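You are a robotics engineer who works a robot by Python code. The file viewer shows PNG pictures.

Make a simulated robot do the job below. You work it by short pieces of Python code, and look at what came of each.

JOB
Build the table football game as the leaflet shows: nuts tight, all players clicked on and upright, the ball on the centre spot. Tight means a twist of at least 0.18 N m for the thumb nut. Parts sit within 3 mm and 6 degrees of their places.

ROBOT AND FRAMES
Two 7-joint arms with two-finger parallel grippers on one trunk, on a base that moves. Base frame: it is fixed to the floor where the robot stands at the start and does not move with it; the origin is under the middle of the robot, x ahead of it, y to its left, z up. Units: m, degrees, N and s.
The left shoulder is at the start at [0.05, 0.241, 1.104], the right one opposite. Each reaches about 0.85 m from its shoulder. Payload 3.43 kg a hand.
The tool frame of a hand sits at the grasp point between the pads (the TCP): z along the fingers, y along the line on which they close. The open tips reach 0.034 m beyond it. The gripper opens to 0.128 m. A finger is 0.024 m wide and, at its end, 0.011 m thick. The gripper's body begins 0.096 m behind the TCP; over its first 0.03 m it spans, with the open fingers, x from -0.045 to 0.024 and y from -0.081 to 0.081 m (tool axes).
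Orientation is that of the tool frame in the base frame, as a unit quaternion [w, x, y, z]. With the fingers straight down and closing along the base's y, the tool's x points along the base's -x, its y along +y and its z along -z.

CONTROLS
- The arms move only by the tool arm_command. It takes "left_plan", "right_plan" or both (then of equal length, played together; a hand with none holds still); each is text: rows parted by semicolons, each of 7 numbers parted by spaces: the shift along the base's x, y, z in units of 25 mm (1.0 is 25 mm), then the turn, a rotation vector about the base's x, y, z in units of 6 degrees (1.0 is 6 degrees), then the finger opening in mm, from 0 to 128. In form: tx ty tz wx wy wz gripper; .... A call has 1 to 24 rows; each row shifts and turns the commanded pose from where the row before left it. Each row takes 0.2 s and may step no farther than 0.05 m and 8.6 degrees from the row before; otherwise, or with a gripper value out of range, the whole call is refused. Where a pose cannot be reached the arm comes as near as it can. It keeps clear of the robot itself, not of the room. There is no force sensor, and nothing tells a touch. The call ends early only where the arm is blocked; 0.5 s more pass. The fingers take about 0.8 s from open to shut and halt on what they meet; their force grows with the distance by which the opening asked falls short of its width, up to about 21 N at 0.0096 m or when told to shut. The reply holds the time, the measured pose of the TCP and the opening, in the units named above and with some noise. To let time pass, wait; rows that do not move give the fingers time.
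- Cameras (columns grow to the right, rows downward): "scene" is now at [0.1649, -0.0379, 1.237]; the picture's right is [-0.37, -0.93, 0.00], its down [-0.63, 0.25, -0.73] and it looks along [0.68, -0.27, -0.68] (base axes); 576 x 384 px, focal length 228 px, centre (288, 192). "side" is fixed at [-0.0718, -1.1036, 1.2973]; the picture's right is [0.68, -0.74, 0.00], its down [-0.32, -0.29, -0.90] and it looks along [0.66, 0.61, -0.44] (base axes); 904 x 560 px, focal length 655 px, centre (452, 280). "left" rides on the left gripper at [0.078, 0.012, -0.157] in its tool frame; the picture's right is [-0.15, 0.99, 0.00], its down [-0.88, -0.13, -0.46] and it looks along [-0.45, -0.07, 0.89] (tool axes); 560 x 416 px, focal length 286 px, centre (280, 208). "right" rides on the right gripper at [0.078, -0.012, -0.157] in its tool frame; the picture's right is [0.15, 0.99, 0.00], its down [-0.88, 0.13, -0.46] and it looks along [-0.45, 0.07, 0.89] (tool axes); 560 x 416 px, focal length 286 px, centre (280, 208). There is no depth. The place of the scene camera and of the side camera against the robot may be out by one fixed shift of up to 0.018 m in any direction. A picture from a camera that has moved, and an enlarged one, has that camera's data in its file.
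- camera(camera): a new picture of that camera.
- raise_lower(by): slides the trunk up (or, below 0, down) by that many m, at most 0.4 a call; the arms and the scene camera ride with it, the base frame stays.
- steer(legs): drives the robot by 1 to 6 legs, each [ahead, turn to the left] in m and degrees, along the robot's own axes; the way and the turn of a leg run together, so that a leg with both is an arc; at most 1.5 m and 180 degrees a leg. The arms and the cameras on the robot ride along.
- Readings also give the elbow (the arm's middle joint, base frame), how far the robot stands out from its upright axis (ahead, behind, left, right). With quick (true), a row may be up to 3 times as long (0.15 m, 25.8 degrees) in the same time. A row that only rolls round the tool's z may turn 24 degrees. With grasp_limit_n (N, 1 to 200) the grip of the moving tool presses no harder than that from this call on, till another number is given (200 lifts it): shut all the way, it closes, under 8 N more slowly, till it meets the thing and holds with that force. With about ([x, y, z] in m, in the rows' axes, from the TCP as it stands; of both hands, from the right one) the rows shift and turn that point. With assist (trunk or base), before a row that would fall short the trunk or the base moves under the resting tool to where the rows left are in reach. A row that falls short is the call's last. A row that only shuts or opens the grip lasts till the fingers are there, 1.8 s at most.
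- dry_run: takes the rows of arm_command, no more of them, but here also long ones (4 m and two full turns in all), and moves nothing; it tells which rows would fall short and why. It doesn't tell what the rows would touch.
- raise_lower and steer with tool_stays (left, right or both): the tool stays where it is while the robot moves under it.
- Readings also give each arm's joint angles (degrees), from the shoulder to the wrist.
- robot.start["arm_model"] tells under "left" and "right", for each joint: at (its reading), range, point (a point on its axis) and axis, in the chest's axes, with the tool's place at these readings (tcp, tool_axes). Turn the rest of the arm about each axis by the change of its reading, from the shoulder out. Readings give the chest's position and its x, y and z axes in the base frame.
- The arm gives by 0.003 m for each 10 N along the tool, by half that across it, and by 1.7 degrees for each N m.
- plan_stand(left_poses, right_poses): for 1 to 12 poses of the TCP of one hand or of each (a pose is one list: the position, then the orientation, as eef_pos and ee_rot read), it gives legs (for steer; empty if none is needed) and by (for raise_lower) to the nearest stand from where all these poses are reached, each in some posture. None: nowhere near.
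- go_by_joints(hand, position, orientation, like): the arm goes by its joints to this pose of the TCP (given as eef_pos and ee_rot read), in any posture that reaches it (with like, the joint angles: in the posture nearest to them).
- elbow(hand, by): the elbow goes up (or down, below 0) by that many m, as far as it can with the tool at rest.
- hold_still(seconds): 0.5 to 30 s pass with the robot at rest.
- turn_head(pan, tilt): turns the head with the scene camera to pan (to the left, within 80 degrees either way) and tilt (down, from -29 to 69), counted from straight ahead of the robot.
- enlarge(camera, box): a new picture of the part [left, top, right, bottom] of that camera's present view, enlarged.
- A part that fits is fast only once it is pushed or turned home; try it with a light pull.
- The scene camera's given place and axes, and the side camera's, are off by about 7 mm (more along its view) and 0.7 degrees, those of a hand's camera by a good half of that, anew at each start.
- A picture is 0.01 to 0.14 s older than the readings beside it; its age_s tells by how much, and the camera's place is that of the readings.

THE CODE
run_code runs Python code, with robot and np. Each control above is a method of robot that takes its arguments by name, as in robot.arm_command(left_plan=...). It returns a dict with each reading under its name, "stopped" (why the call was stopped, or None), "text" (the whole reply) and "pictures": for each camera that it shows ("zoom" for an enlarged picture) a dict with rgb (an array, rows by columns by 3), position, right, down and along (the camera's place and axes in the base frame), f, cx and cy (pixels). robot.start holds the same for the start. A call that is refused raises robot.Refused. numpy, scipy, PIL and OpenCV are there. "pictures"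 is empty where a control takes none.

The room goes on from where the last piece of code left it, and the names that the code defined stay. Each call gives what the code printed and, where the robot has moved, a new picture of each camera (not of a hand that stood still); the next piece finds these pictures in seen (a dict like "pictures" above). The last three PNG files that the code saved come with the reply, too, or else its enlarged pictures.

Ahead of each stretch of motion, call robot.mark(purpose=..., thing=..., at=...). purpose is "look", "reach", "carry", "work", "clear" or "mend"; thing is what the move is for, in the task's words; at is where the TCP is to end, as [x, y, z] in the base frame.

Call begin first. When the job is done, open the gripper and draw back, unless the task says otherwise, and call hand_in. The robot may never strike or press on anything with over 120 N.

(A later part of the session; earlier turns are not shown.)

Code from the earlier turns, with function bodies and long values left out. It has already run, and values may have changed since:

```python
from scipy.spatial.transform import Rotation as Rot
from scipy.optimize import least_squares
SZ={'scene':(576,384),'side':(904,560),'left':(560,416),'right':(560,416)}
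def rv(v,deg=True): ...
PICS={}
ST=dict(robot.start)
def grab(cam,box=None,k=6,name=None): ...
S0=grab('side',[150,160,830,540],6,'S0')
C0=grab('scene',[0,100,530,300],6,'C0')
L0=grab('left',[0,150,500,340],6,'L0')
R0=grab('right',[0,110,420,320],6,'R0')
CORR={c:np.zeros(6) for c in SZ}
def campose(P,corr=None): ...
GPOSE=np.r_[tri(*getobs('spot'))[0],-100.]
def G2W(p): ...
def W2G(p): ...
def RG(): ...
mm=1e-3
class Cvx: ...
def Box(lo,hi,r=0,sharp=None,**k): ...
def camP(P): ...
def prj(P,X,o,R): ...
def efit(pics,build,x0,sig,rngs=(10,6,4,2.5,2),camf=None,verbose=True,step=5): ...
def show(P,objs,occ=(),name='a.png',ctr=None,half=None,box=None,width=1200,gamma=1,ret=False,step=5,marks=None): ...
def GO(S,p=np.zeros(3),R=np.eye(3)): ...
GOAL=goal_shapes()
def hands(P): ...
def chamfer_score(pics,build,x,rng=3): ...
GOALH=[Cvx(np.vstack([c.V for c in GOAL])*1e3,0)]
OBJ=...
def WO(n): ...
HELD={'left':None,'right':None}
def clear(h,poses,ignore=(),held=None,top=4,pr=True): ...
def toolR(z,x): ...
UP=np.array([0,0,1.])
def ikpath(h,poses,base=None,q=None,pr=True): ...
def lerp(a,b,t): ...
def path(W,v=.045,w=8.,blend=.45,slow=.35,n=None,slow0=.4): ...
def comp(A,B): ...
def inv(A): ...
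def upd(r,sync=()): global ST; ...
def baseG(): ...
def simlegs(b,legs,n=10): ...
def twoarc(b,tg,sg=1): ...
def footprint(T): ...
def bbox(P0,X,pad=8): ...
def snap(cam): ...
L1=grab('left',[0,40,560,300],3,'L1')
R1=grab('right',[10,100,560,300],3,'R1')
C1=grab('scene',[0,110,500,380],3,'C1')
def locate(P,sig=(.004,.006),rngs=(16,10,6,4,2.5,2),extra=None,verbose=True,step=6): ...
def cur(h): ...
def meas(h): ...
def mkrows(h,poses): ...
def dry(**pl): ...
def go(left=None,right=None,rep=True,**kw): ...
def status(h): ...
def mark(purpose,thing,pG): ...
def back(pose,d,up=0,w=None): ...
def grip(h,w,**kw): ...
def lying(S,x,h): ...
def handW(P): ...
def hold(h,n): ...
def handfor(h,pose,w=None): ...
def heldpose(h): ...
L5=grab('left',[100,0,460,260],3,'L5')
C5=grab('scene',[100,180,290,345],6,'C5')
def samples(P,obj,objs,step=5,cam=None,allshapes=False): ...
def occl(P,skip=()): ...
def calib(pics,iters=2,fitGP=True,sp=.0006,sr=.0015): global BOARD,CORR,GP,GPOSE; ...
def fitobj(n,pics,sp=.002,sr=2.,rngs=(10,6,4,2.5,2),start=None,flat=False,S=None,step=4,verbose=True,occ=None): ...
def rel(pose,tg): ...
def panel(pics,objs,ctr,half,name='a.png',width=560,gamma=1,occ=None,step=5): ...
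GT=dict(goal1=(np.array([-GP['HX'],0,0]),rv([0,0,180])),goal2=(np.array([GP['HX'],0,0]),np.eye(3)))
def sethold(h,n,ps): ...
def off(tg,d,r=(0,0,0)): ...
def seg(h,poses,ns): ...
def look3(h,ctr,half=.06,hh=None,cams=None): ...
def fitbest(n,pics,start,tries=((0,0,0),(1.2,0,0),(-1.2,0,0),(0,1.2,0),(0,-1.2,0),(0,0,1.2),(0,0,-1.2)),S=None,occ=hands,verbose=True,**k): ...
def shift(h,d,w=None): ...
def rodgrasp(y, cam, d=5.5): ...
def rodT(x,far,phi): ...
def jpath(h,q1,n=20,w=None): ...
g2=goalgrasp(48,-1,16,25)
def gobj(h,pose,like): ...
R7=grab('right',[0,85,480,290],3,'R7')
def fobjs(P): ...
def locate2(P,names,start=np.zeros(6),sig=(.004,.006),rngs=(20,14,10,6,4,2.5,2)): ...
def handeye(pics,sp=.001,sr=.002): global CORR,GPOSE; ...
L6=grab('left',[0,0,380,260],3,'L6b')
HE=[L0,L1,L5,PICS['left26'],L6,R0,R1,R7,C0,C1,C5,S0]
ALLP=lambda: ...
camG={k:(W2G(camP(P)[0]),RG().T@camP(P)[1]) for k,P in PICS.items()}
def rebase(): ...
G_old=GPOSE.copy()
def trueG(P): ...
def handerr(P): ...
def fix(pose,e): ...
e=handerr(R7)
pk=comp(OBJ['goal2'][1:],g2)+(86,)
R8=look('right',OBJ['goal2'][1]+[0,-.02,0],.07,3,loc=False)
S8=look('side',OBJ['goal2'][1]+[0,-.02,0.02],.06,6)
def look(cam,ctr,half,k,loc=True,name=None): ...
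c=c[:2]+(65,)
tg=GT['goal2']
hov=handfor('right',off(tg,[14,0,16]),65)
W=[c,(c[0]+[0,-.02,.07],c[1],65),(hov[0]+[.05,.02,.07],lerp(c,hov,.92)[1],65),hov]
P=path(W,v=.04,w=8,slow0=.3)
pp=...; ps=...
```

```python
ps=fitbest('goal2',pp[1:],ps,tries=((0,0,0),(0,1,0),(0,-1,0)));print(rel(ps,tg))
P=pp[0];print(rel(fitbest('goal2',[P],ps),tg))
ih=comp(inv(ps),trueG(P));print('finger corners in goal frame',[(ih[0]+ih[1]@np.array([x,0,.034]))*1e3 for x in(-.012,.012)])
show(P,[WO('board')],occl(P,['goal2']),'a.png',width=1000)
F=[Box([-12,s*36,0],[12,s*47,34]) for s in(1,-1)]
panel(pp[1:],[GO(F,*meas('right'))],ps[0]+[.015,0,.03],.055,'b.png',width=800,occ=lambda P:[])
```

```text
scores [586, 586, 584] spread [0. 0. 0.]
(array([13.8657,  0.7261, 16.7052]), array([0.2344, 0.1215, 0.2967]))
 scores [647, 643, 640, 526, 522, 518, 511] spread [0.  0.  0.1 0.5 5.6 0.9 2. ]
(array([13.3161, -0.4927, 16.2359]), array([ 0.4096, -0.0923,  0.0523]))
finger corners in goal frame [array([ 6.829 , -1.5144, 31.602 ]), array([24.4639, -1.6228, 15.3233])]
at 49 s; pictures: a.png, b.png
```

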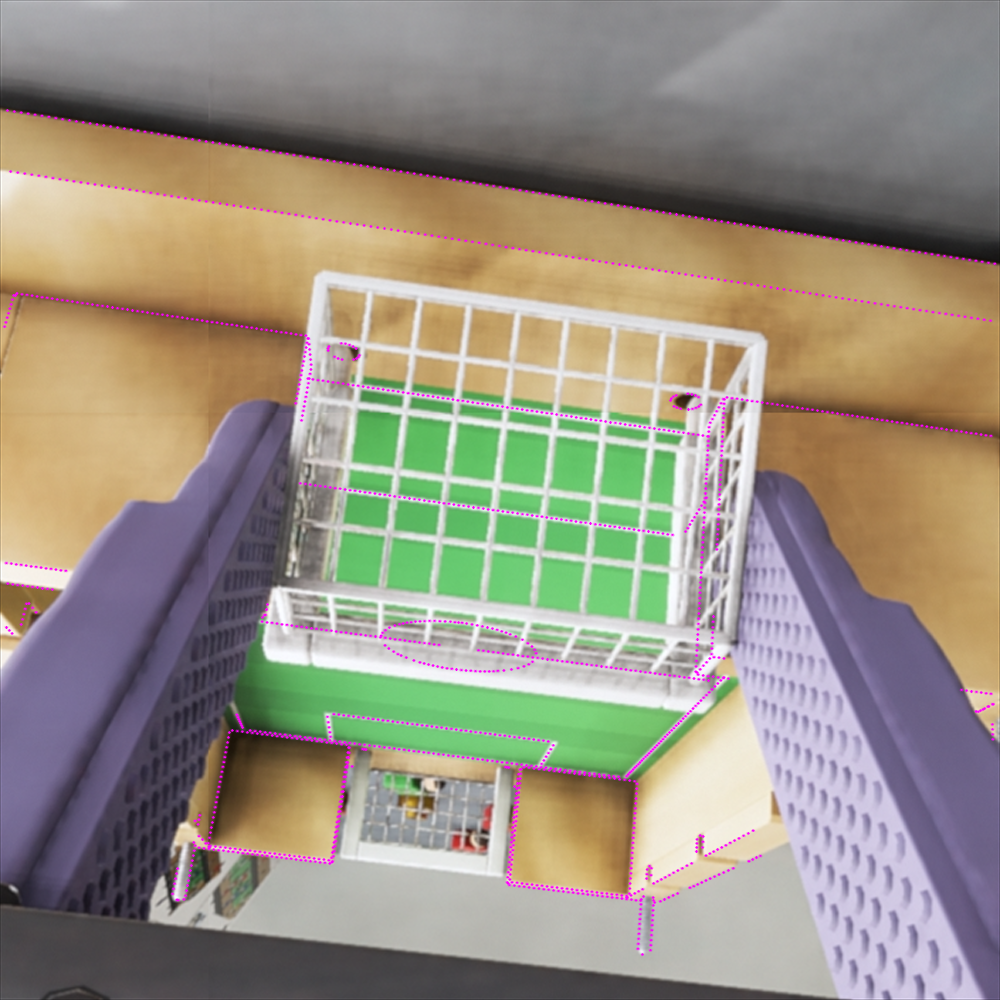

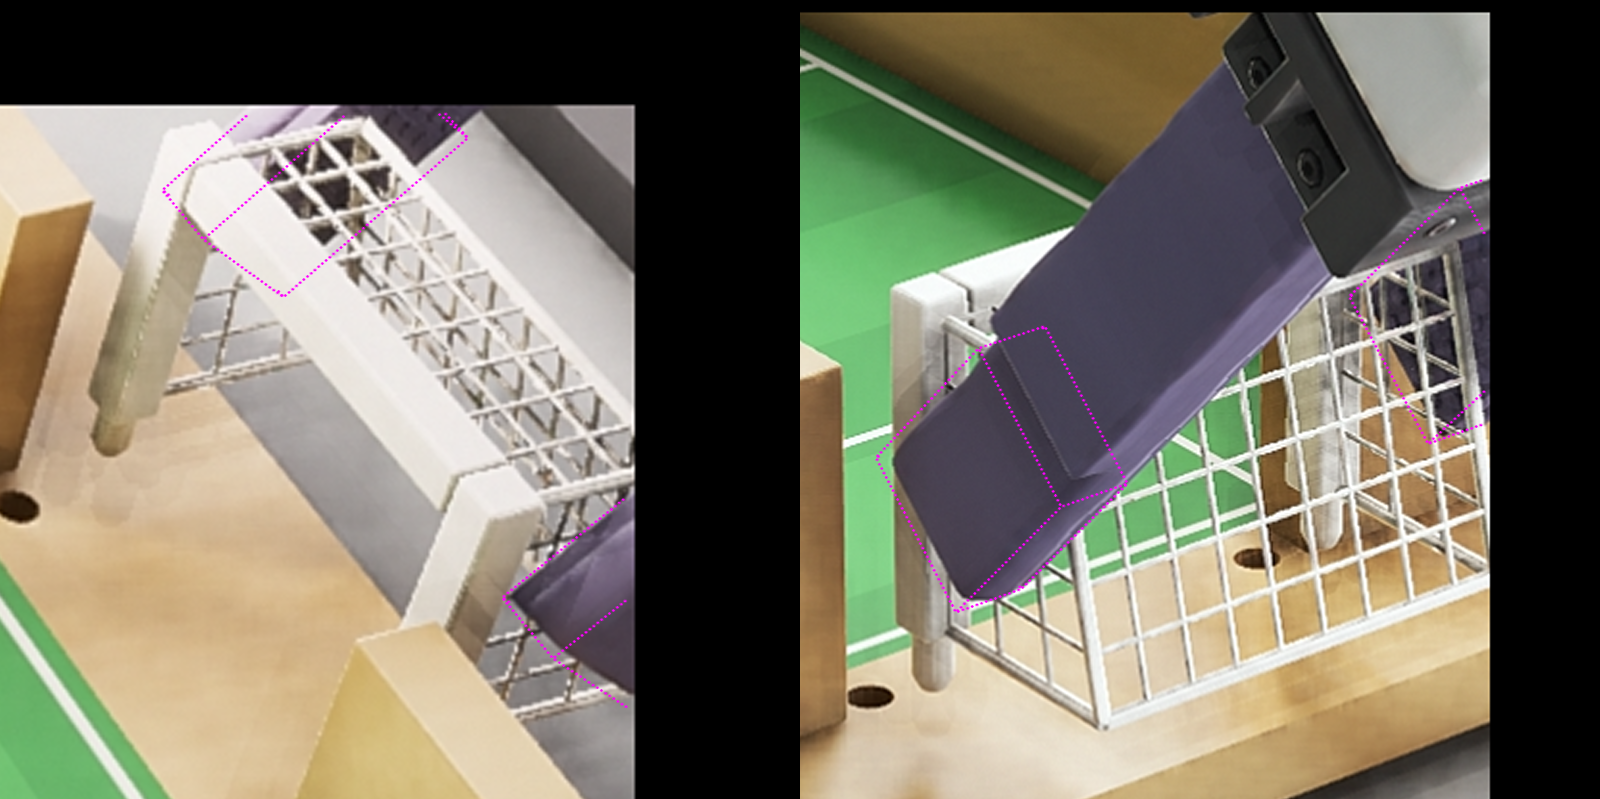

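```python
sethold('right','goal2',ps)
a=handfor('right',off(tg,[0,0,11.2]))
go(right=seg('right',[handfor('right',off(tg,[3,0,13])),a,a],[2,1,2]))
pp=look3('right',tg[0]+[.01,0,.025],.065,cams=('scene','side'))
ps=fitbest('goal2',pp,heldpose('right'));print(rel(ps,tg))
panel(pp,[GO(GOAL,*ps),WO('board')],tg[0]+[0,.035,.004],.015,width=600)
```

```text
right t=49.8 G [223.4  -1.8  61.6] err [ 0.8 -0.6  1.3] [-0.13  0.23 -0.01] grip 72.0 q [73.0, 76.2, -82.8, 76.3, -48.3, 79.2, 87.4] z 1.107
locate scene shift mm [-1.6107  0.9338  1.7029] rot deg [0.0224 0.0217 0.0229] score 264
 scores [594, 594, 594, 593, 593, 592, 591] spread [0. 0. 0. 0. 0. 0. 0.]
(array([-0.2222, -0.6113, 11.1157]), array([-0.2343,  0.2676, -0.1607]))
at 50 s; pictures: scene, right, side, a.png
```

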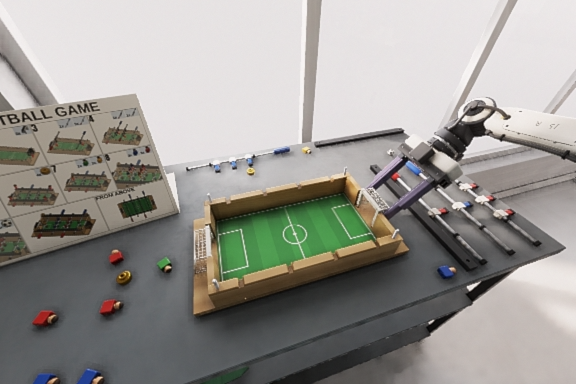

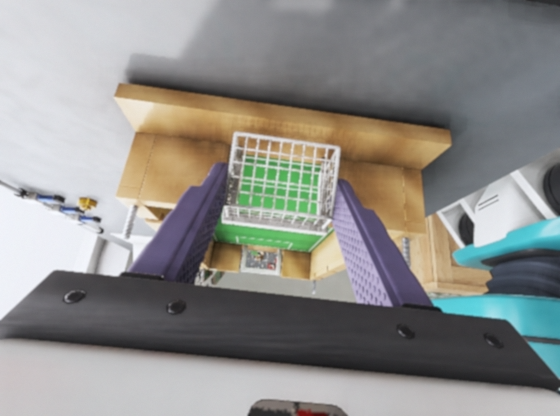

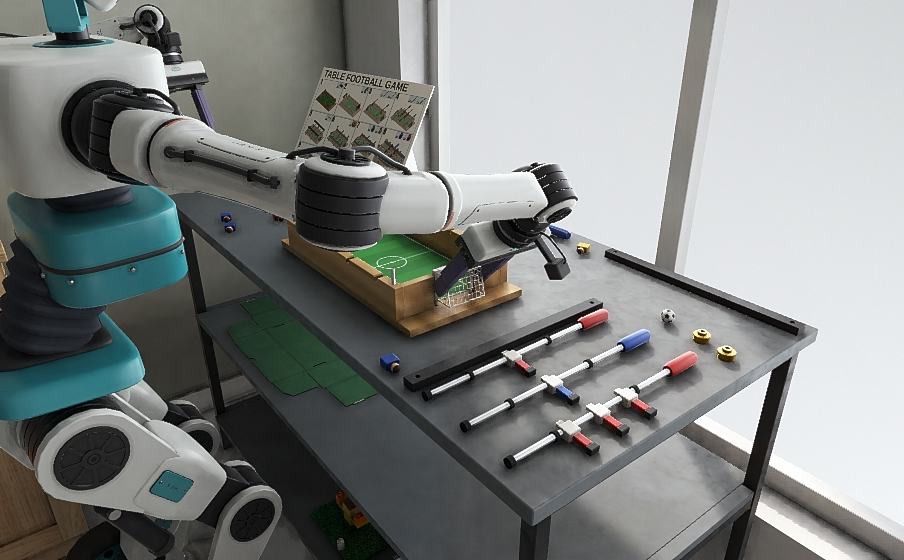

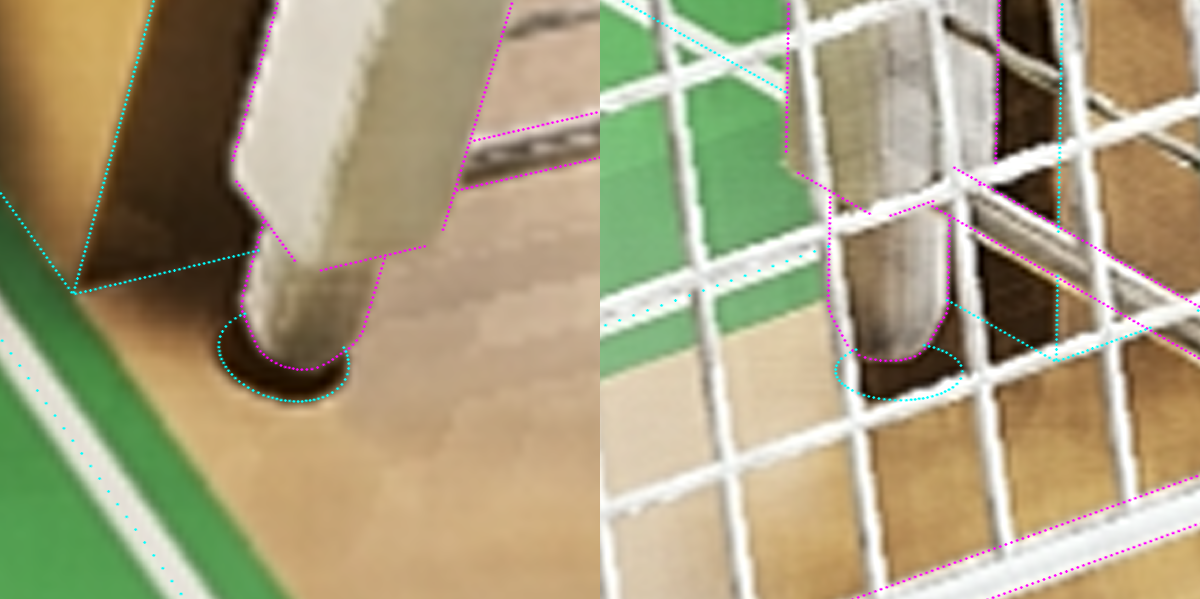

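```python
sethold('right','goal2',ps);b=shift('right',[.2,.6,-14.5])
mark('work','goal',b[0]);go(right=seg('right',[shift('right',[.2,.6,-1.5]),b,b],[1,4,1]))
pp=look3('right',tg[0]+[.01,0,.025],.065,cams=('scene','side'))
ps=fitbest('goal2',pp,off(tg,[0,0,.5]),tries=((0,0,0),(0,0,3),(0,0,6),(0,0,9)));print(rel(ps,tg))
panel(pp,[GO(GOAL,*ps)],tg[0]+[.01,0,.02],.055,width=600)
```

```text
right t=51.1 G [223.1  -1.1  49.2] err [ 0.3 -0.4  3.4] [0.19 0.16 0.14] grip 72.4 q [71.6, 75.6, -83.1, 75.4, -47.9, 78.1, 85.7] z 1.107
locate scene shift mm [-1.8139  1.0095  1.7524] rot deg [0.0208 0.0177 0.0193] score 264
 scores [528, 406, 370, 326] spread [0.  1.7 8.9 6. ]
(array([-0.5621,  0.0284,  0.0637]), array([-0.0041,  0.2424, -0.0825]))
at 51 s; pictures: scene, right, side, a.png
```

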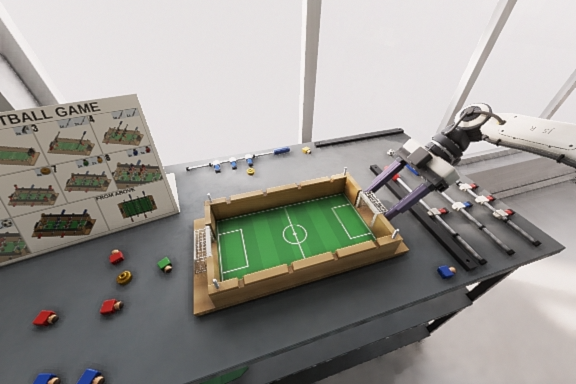

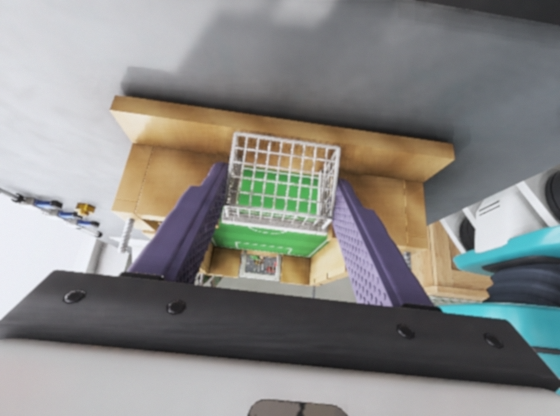

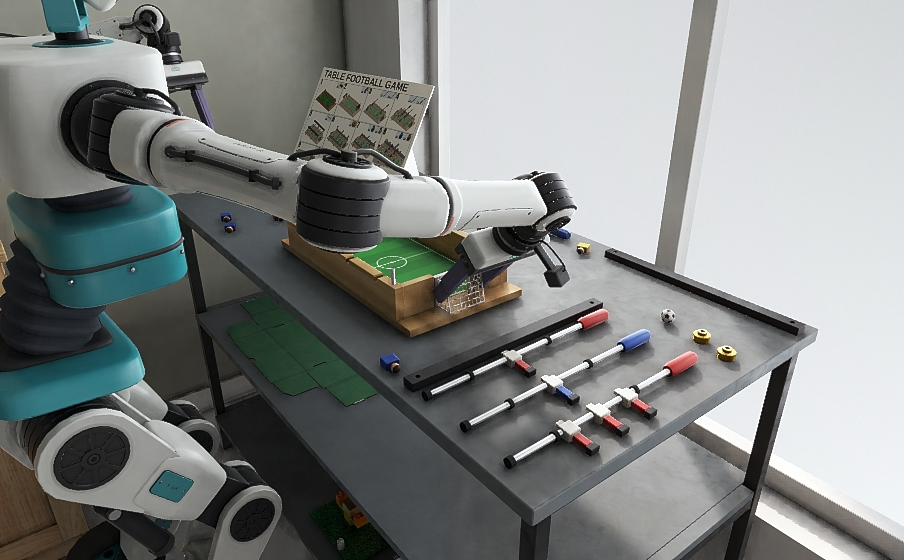

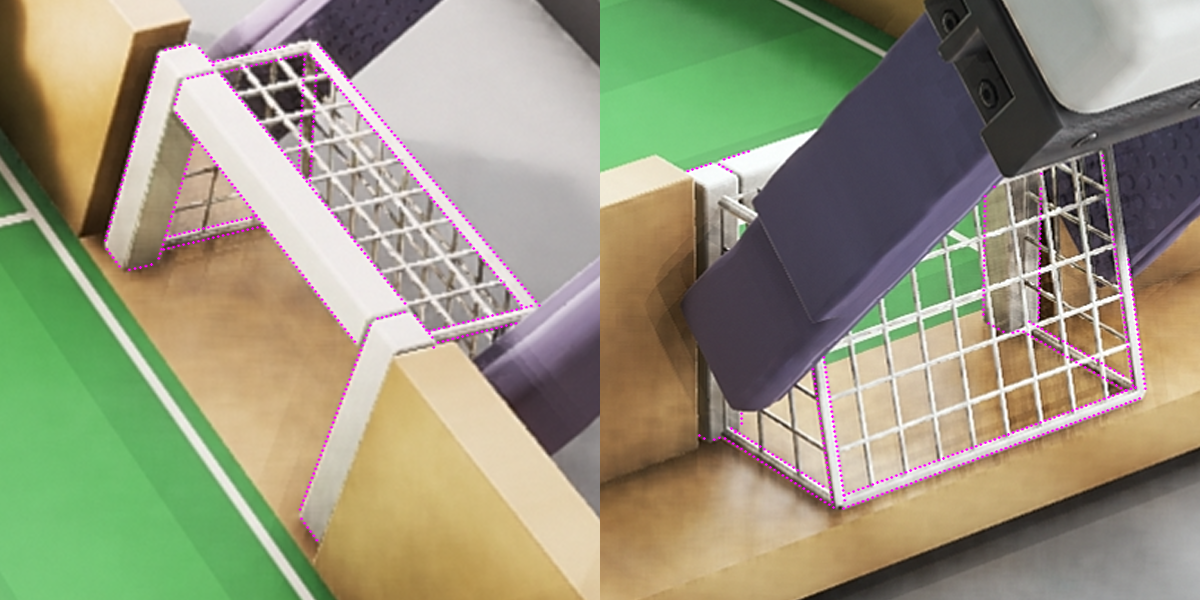

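```python
def tipat(p,R,w): return (np.array(p)-R[:,2]*.034,R,w)
def rodpick(n,y,cam=1,tilt=3,w=18):
    S,p,R=OBJ[n];a=p+R[:,1]*y*mm;Rt=rv(R[:,1]*-tilt)@toolR(-UP,cam*R[:,1]);return (a+Rt[:,2]*.0052-Rt[:,2]*.034,Rt,w)
pk=rodpick('rk',30);print(pk)
a=shift('right',[0,0,2.5]);HELD['right']=None;OBJ['goal2'][1:]=ps
c=a[:2]+(86,);pre=back(pk,.035,0,18)
P=path([c,back(c,.05,.015),(pk[0]+[-.01,0,.09],lerp(c,pk,.9)[1],40),pre],slow=.4);print(len(P));clear('right',P+[pk],top=6);ikpath('right',P+[pk])
if dry(right=P+[pk]):
    mark('clear','goal',back(c,.05)[0]);go(right=[a,c,c],rep=False)
    mark('reach','red keeper rod',pk[0]);go(right=P+[pre])
    R9=look('right',pk[0]+[0,0,-.03],.14,3,loc=False);locate2(R9,['rk','bk','rail1','blueC','board'],rngs=(14,10,6,4,2.5,2),sig=(.002,.005));e=handerr(R9)
    show(R9,fobjs(R9),hands(R9),'a.png',width=1100)
```

```text
(array([ 0.3646, -0.0068,  0.0215]), array([[ 0.002 ,  0.9986,  0.0523],
       [ 1.    , -0.002 , -0.0001],
       [ 0.    ,  0.0523, -0.9986]]), 18)
15
 clear right ['fing-table 3@15', 'fing-rail1 4@15', 'fing-rk 5@15', 'fing-goal2 6@0', 'fing-board 16@0', 'fing-bk 43@15']
 ik right maxerr 0.0@6 end [ 77.  78. -84.  84. -95.  84.  12.] min j4 65 j7 12..87 j6 82..104
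 dry: every row is in reach
 right t=55.8 G [362.4  -5.2  56.1] err [-0.4  1.5 -0.3] [-0.07  0.    0.05] grip 18.5 q [82.9, 77.8, -84.5, 85.0, -94.4, 89.1, 12.3] z 1.105
locate2 [ 3.7556 -0.0933  1.1419] [0.0801 0.1741 0.0152] 849.6500972682062
 true-cmd [-1.   3.6  0.4] [-0.22  0.04  0.01]
at 56 s; pictures: scene, right, side, a.png
```

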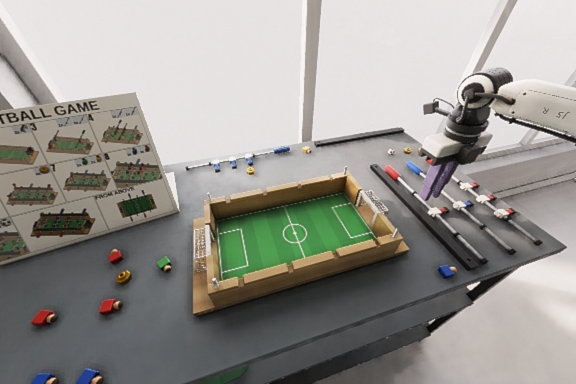

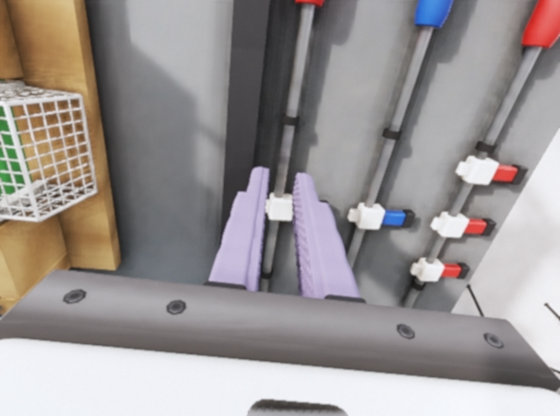

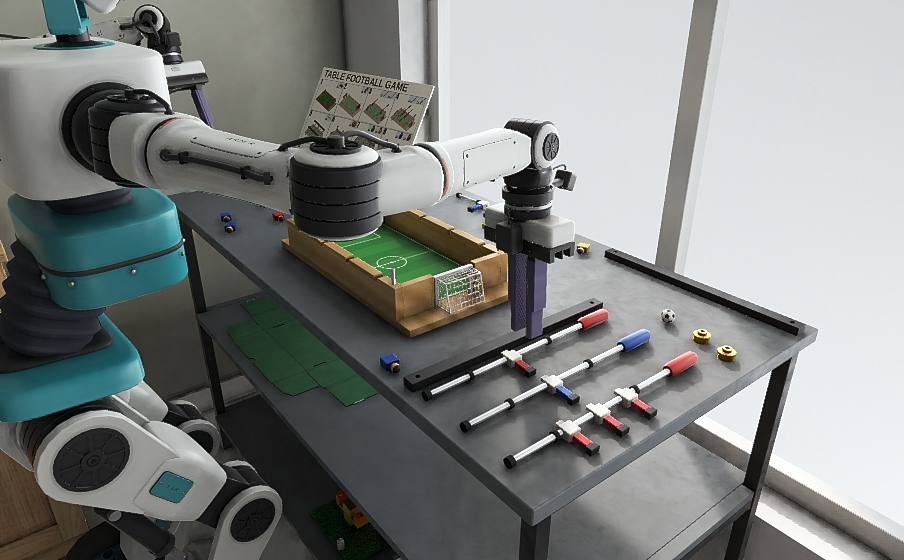

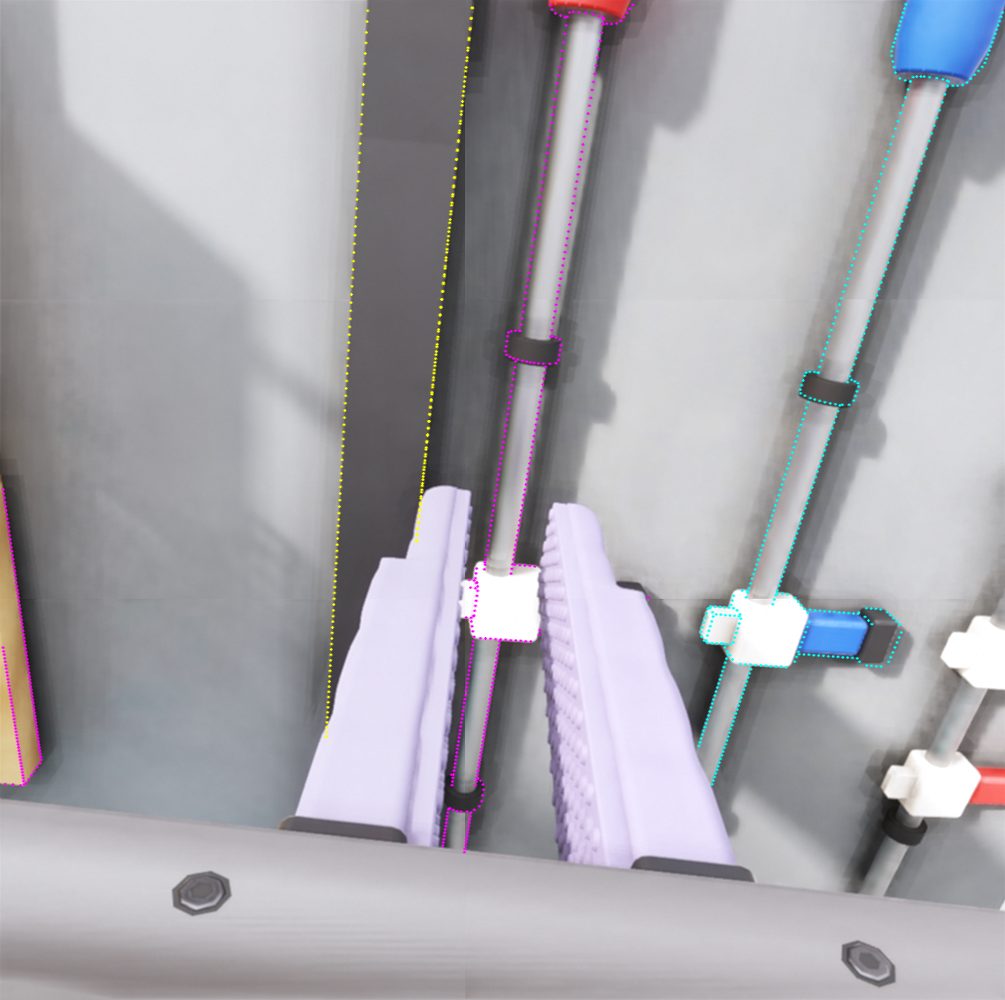

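```python
def recal(new=()):
    global camG
    for P in new: HE.append(P)
    camG={k:(W2G(camP(P)[0]),RG().T@camP(P)[1]) for k,P in PICS.items() if 'd' in P}
    g0=GPOSE.copy();handeye(HE);rebase();print('dG',(GPOSE-g0)*[1e3,1e3,1e3,1])
recal([R9]);e=handerr(R9)
P=[fix(p,e) for p in seg('right',[back(pk,.008),pk],[2,2])]
go(right=P);grip('right',0,grasp_limit_n=21)
S9=look('side',pk[0]+[0,0,-.025],.04,6);R10=look('right',pk[0]+[0,0,-.03],.06,3,loc=False)
panel([R10,S9],[WO('rk')],pk[0]+[0,0,-.028],.04,width=700)
```

```text
L0 [ 0.65 -0.74  0.07] [-0.05 -0.03  0.  ]
L1 [-0.03 -1.3   0.53] [-0.02 -0.06 -0.05]
L5 [-0.85  0.46 -0.07] [ 0.04  0.11 -0.01]
left26 [-0.66 -0.26  0.71] [ 0.04  0.02 -0.02]
L6b [-0.44 -1.07 -0.44] [-0.14 -0.04 -0.02]
R0 [-0.23  1.28 -0.46] [-0.   -0.24 -0.02]
R1 [ 0.4   0.33 -0.21] [-0.1  -0.25  0.01]
R7 [-0.1   1.17 -1.08] [-0.13 -0.6  -0.05]
C0 [-1.65  0.32  0.18] [0.01 0.03 0.01]
C1 [ 0.75 -0.49  0.07] [-0.01 -0.03  0.  ]
C5 [ 1.   -0.46 -0.59] [-0.01 -0.01 -0.01]
S0 [-0.28 -0.46 -0.06] [ 0.01 -0.   -0.02]
right59 [1.3  0.4  1.05] [0.07 0.13 0.01]
[   0.6671   -0.2925    0.7965 -100.2886]
scene [-0.2381  1.0617 11.4203] [ 0.1667 -0.0913  0.3076]
side [  3.6732   6.9018 -10.9135] [-0.0413  0.4875  0.2614]
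left [-0.662  -2.9593 -1.6096] [ 0.0921  0.1014 -0.0603]
right [ 0.2323 -1.0756 -0.0102] [-0.1618 -0.2533  0.0424]
dG [-0.7431  0.1356  0.8866 -0.0243]
 true-cmd [-0.9  1.7 -0. ] [-0.17  0.04  0.01]
 right t=57.1 G [366.1  -7.   20.6] err [ 0.6  1.5 -0.9] [-0.34 -0.2   0.08] grip 18.5 q [78.9, 77.9, -85.9, 84.2, -94.7, 83.8, 11.8] z 1.105
 right t=57.8 G [366.2  -7.1  20.5] err [ 0.7  1.4 -1. ] [-0.23 -0.19  0.08] grip 7.4 q [78.9, 77.9, -85.9, 84.3, -94.8, 83.8, 11.8] z 1.105
at 58 s; pictures: scene, right, side, a.png
```

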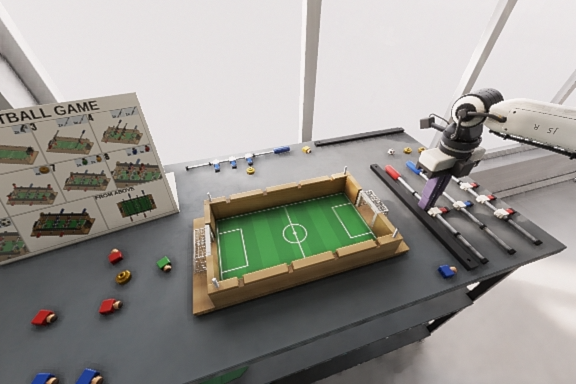

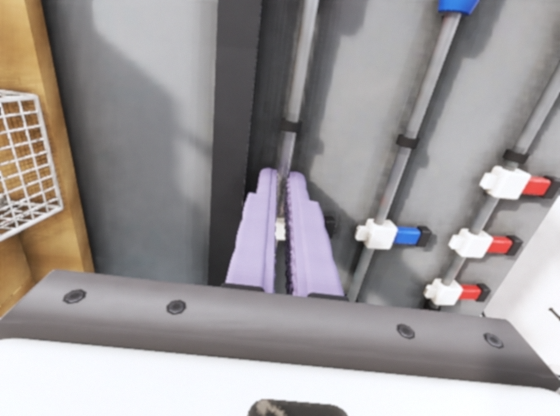

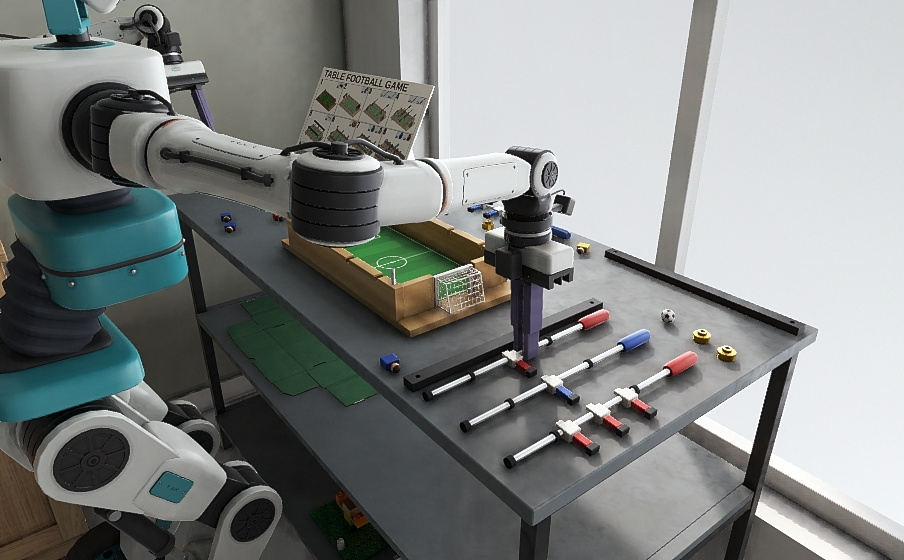

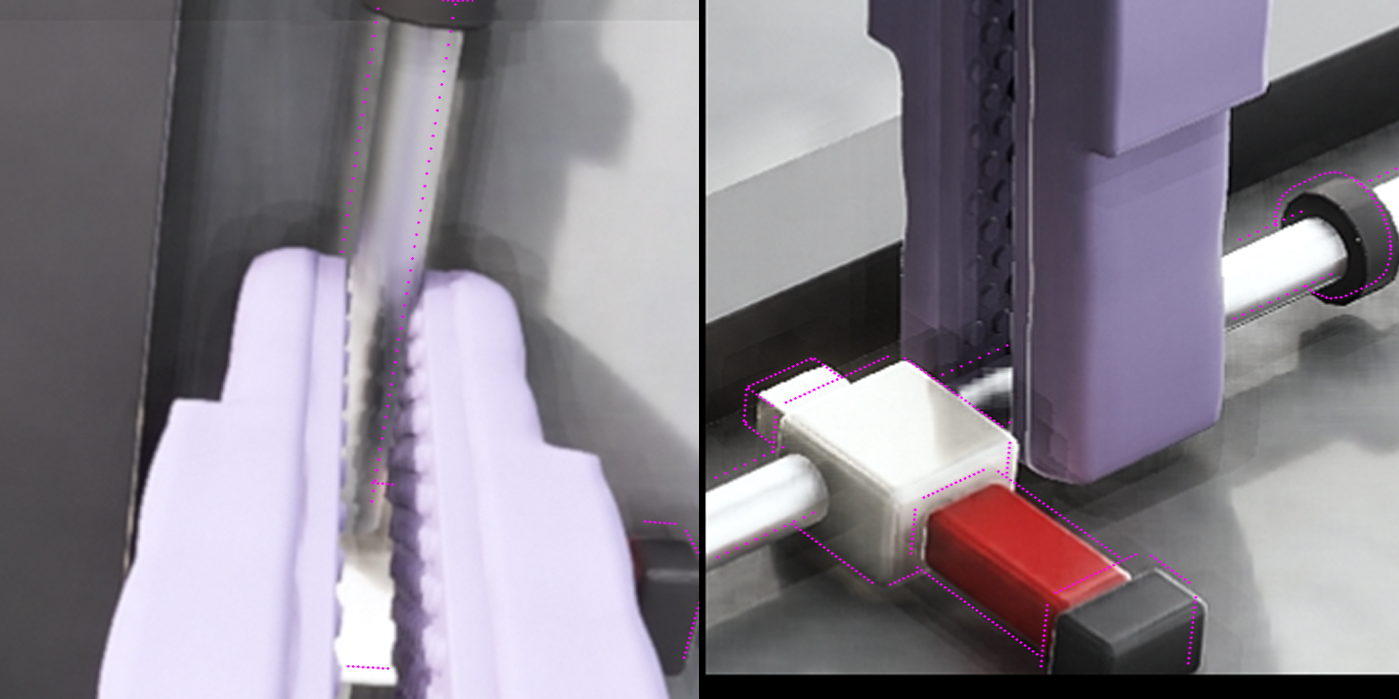

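```python
ps=fitbest('rk',[S9],OBJ['rk'][1:],tries=((1.5,0,0),(0,0,0)),sr=1);print(rel(ps,OBJ['rk'][1:]))
sethold('right','rk',ps)
c=cur('right');tg=rodT(-135,0,32);hov=handfor('right',off(tg,[3,0,26]))
def yawed(c,a,p,lt=None): return (np.array(p),rv([0,0,a])@c[1] if lt is None else lt,c[2])
W=[c,yawed(c,0,c[0]+[0,0,.09]),yawed(c,90,[.16,-.03,.19]),(np.array([-.11,-.03,.16]),lerp(yawed(c,150,[0,0,0]),hov,.8)[1],0),hov]
P=path(W,v=.045,w=8.4,slow0=.3);print(len(P));clear('right',P,top=6);ikpath('right',P);dry(right=P)
```

```text
scores [163, 160] spread [0.  0.9]
(array([ 0.7736,  0.6535, -0.7297]), array([ 0.2348,  0.2554, -0.2154]))
26
 clear right ['held-goal1 10@25', 'fing-rail1 15@0', 'held-rail1 15@0', 'held-board 18@25', 'held-bk 21@0', 'held-table 22@0']
 ik right maxerr 0.0@25 end [ 102.   -3. -106.   72.  -79.  103. -103.] min j4 72 j7 -103..12 j6 87..107
 dry: every row is in reach
at 58 s; pictures: scene, side
```

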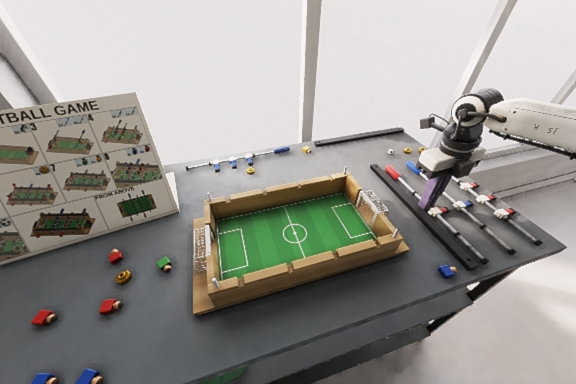

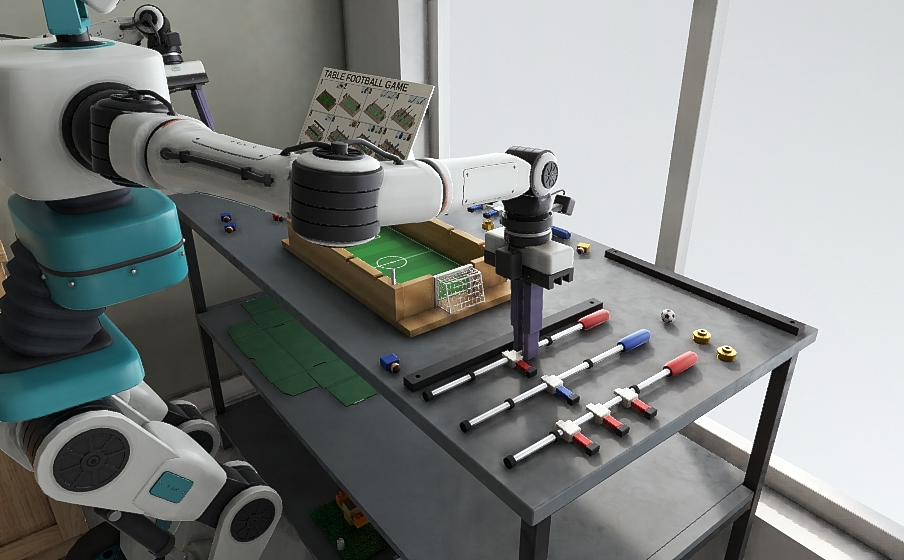

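```python
mark('carry','red keeper rod',handfor('right',tg)[0])
go(right=P[:3],rep=False);print(ST['right_grip_width'])
go(right=P[3:]+[hov])
def lookrod(h,ctr,cams=None):
    return [look(c,ctr,.2 if c!='side' else (.17,.1),3 if c!='side' else 6) for c in cams or (h,'scene','side')]
pp=lookrod('right',tg[0]+[0,-.02,.02])
ps=fitbest('rk',pp,heldpose('right'),tries=((0,0,0),(2,0,0),(-2,0,0),(0,0,2),(0,0,-2)),rngs=(14,10,6,4,2),sr=3);print(rel(ps,tg))
panel(pp,[GO(OBJ['rk'][0],*ps)],ps[0]+[0,-.02,0],.2,width=640)
```

```text
0.0074
 right t=64.2 G [-143.3  -27.4  104. ] err [1.2 0.6 1.1] [ 0.17  0.03 -0.15] grip 7.4 q [104.2, -3.3, -107.6, 72.6, -77.0, 101.6, -103.5] z 1.104
locate right shift mm [-1.5902  0.9254 -0.7817] rot deg [-0.2485 -0.1641  0.204 ] score 2183
locate scene shift mm [-0.9147  0.4802 -0.2913] rot deg [-0.012  -0.0278  0.0085] score 855
 scores [807, 804, 801, 793, 569] spread [0.  0.  0.1 0.1 2.3]
(array([ 3.6916,  2.7137, 27.5924]), array([0.1363, 0.8356, 0.0039]))
at 64 s; pictures: scene, right, side, a.png
```

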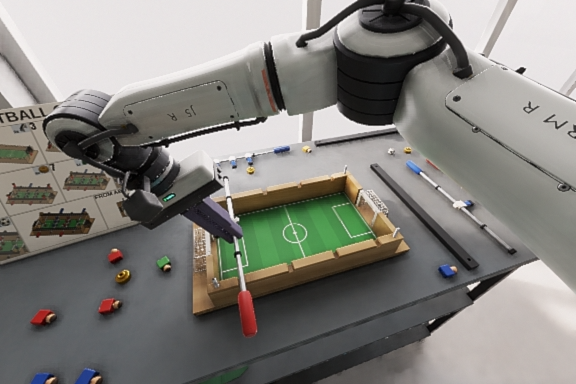

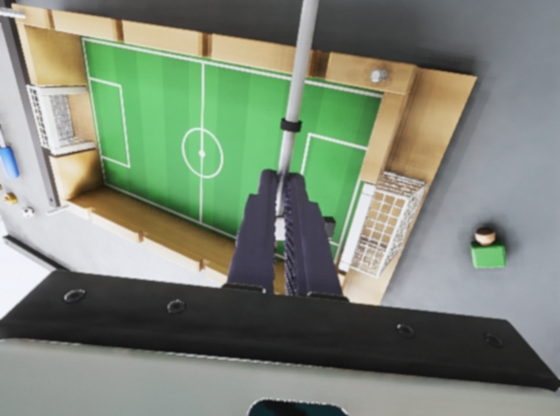

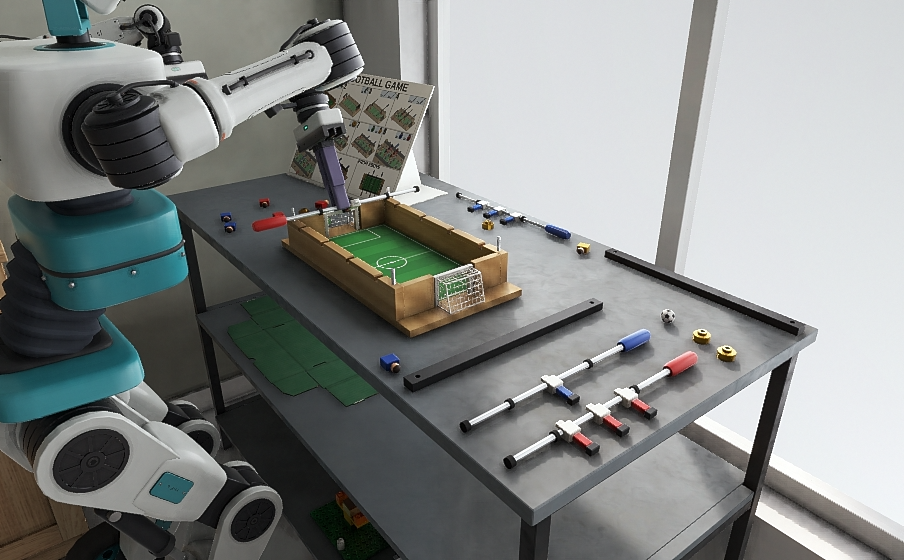

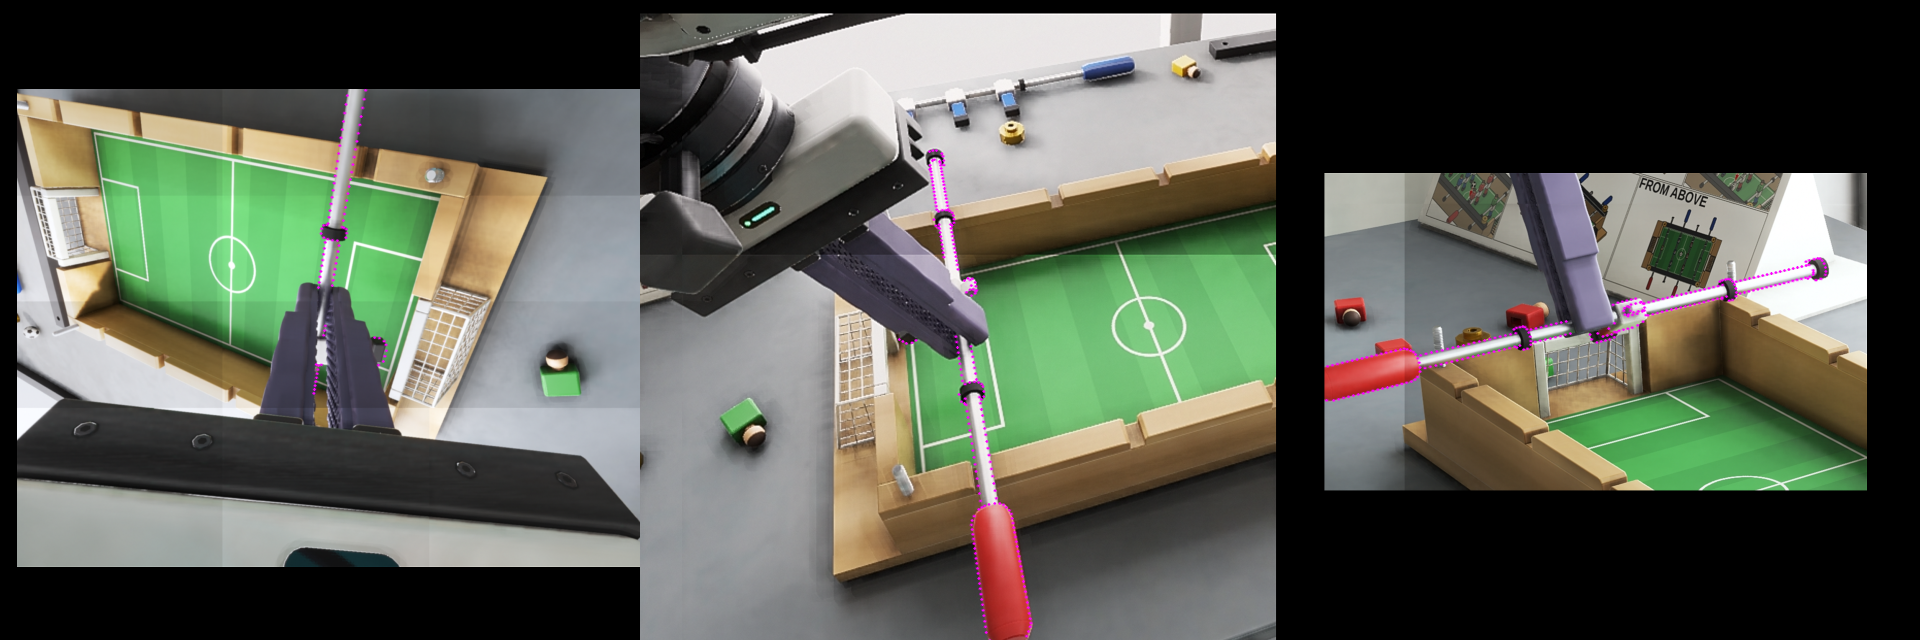

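```python
sethold('right','rk',ps)
a=handfor('right',off(tg,[0,0,12]));b=handfor('right',off(tg,[0,0,.2]))
P=seg('right',[a,b,b],[2,3,1]);clear('right',P,top=5);go(right=P)
pp=[look('scene',tg[0]+[0,-.02,0],.17,3),look('side',tg[0],(.15,.08),6)]
ps=fitbest('rk',pp,heldpose('right'),tries=((0,0,0),(0,0,3),(0,0,6)),rngs=(8,6,4,2),sr=3);print(rel(ps,tg))
panel(pp,[GO(OBJ['rk'][0],*ps)],ps[0]+[0,-.107,0],.03,width=500)
```

```text
clear right ['held-board 1@3', 'held-goal1 7@2', 'fing-board 14@4', 'fing-goal1 18@4', 'held-table 39@4']
 right t=65.5 G [-146.   -30.4   76.2] err [2.6 0.3 0.8] [ 0.05  0.03 -0.22] grip 7.4 q [101.3, -5.0, -109.3, 71.5, -78.4, 100.0, -102.6] z 1.104
locate scene shift mm [-0.965   0.3073 -0.2836] rot deg [-0.0037 -0.0239 -0.0004] score 761
 scores [531, 383, 356] spread [0.  2.8 8.2]
(array([ 0.2662, -1.111 , -0.022 ]), array([-0.1128, -0.0283, -0.0237]))
at 66 s; pictures: scene, right, side, a.png
```

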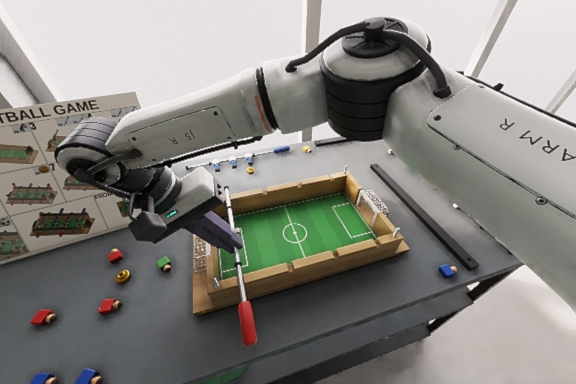

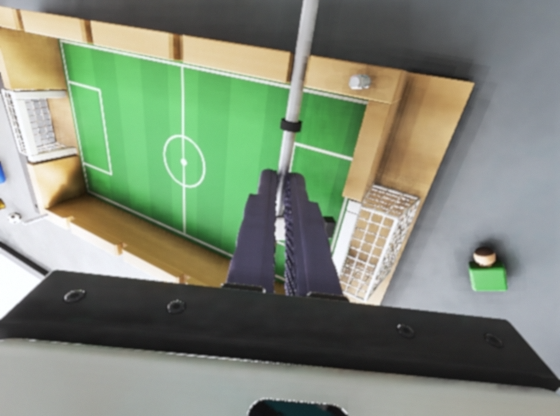

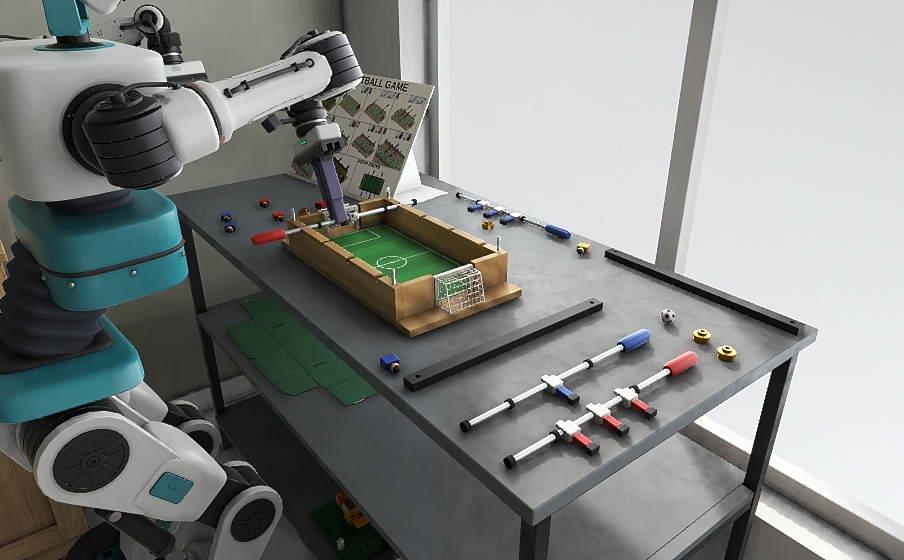

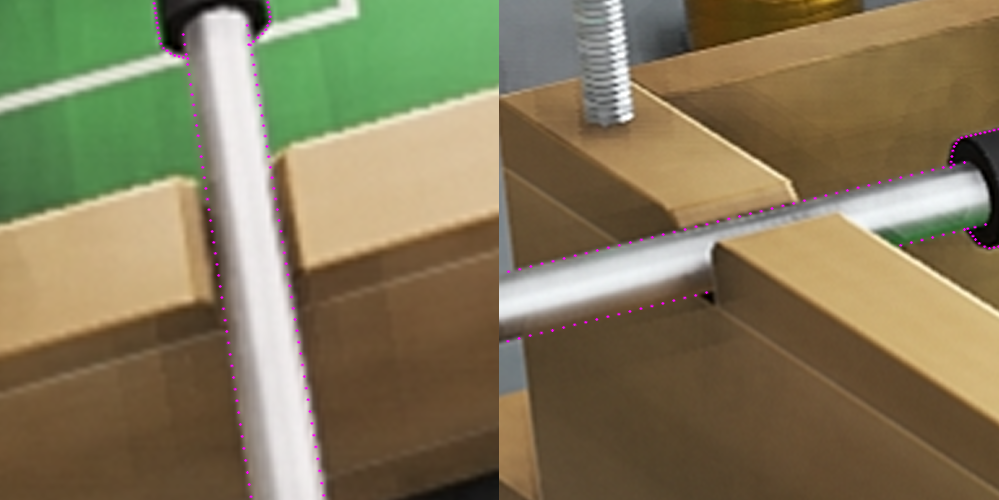

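```python
a=shift('right',[0,1.,0]);mark('clear','red keeper rod',back(a,.05)[0]);go(right=[a,a,a[:2]+(20,),a[:2]+(20,),a[:2]+(20,)],rep=False)
HELD['right']=None;OBJ['rk'][1:]=rodT(-135,0,90)
c=cur('right');pk=rodpick('bk',30,tilt=4,w=20);pre=back(pk,.035)
W=[c,back(c,.05,.01,22),(np.array([.14,-.02,.16]),rv([0,0,90])@pk[1],22),(pk[0]+[-.02,0,.08],rv([0,0,12])@pk[1],22),pre]
P=path(W,w=8.5,slow=.6,slow0=.6);print(len(P));clear('right',P+[pk],top=6);ikpath('right',P+[pk])
if dry(right=P+[pk]):
    go(right=P[:3],rep=False);mark('reach','blue keeper rod',pk[0]);go(right=P[3:])
    pp=[look('scene',tg[0]+[0,-.02,-.01],.1,6),look('side',tg[0],(.1,.06),6)]
    panel(pp,[WO('rk')],tg[0]+[0,0,-.015],.05,width=700)
```

```text
24
 clear right ['fing-table 2@24', 'fing-bk 6@24', 'fing-board 14@0', 'fing-goal1 17@0', 'fing-rk 17@0', 'fing-r3 42@24']
 ik right maxerr 0.0@0 end [ 83.  78. -91.  70. -93.  82.  -2.] min j4 68 j7 -105..-2 j6 82..104
 dry: every row is in reach
 right t=73.6 G [441.6  -6.7  56.2] err [-0.1 -0.  -0.2] [-0.21 -0.05  0.12] grip 19.8 q [112.7, 76.9, -122.9, 71.1, -85.8, 81.5, -2.2] z 1.106
locate scene shift mm [-1.0585  0.1372  0.454 ] rot deg [-0.0019  0.0118  0.0064] score 954
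at 74 s; pictures: scene, right, side, a.png
```

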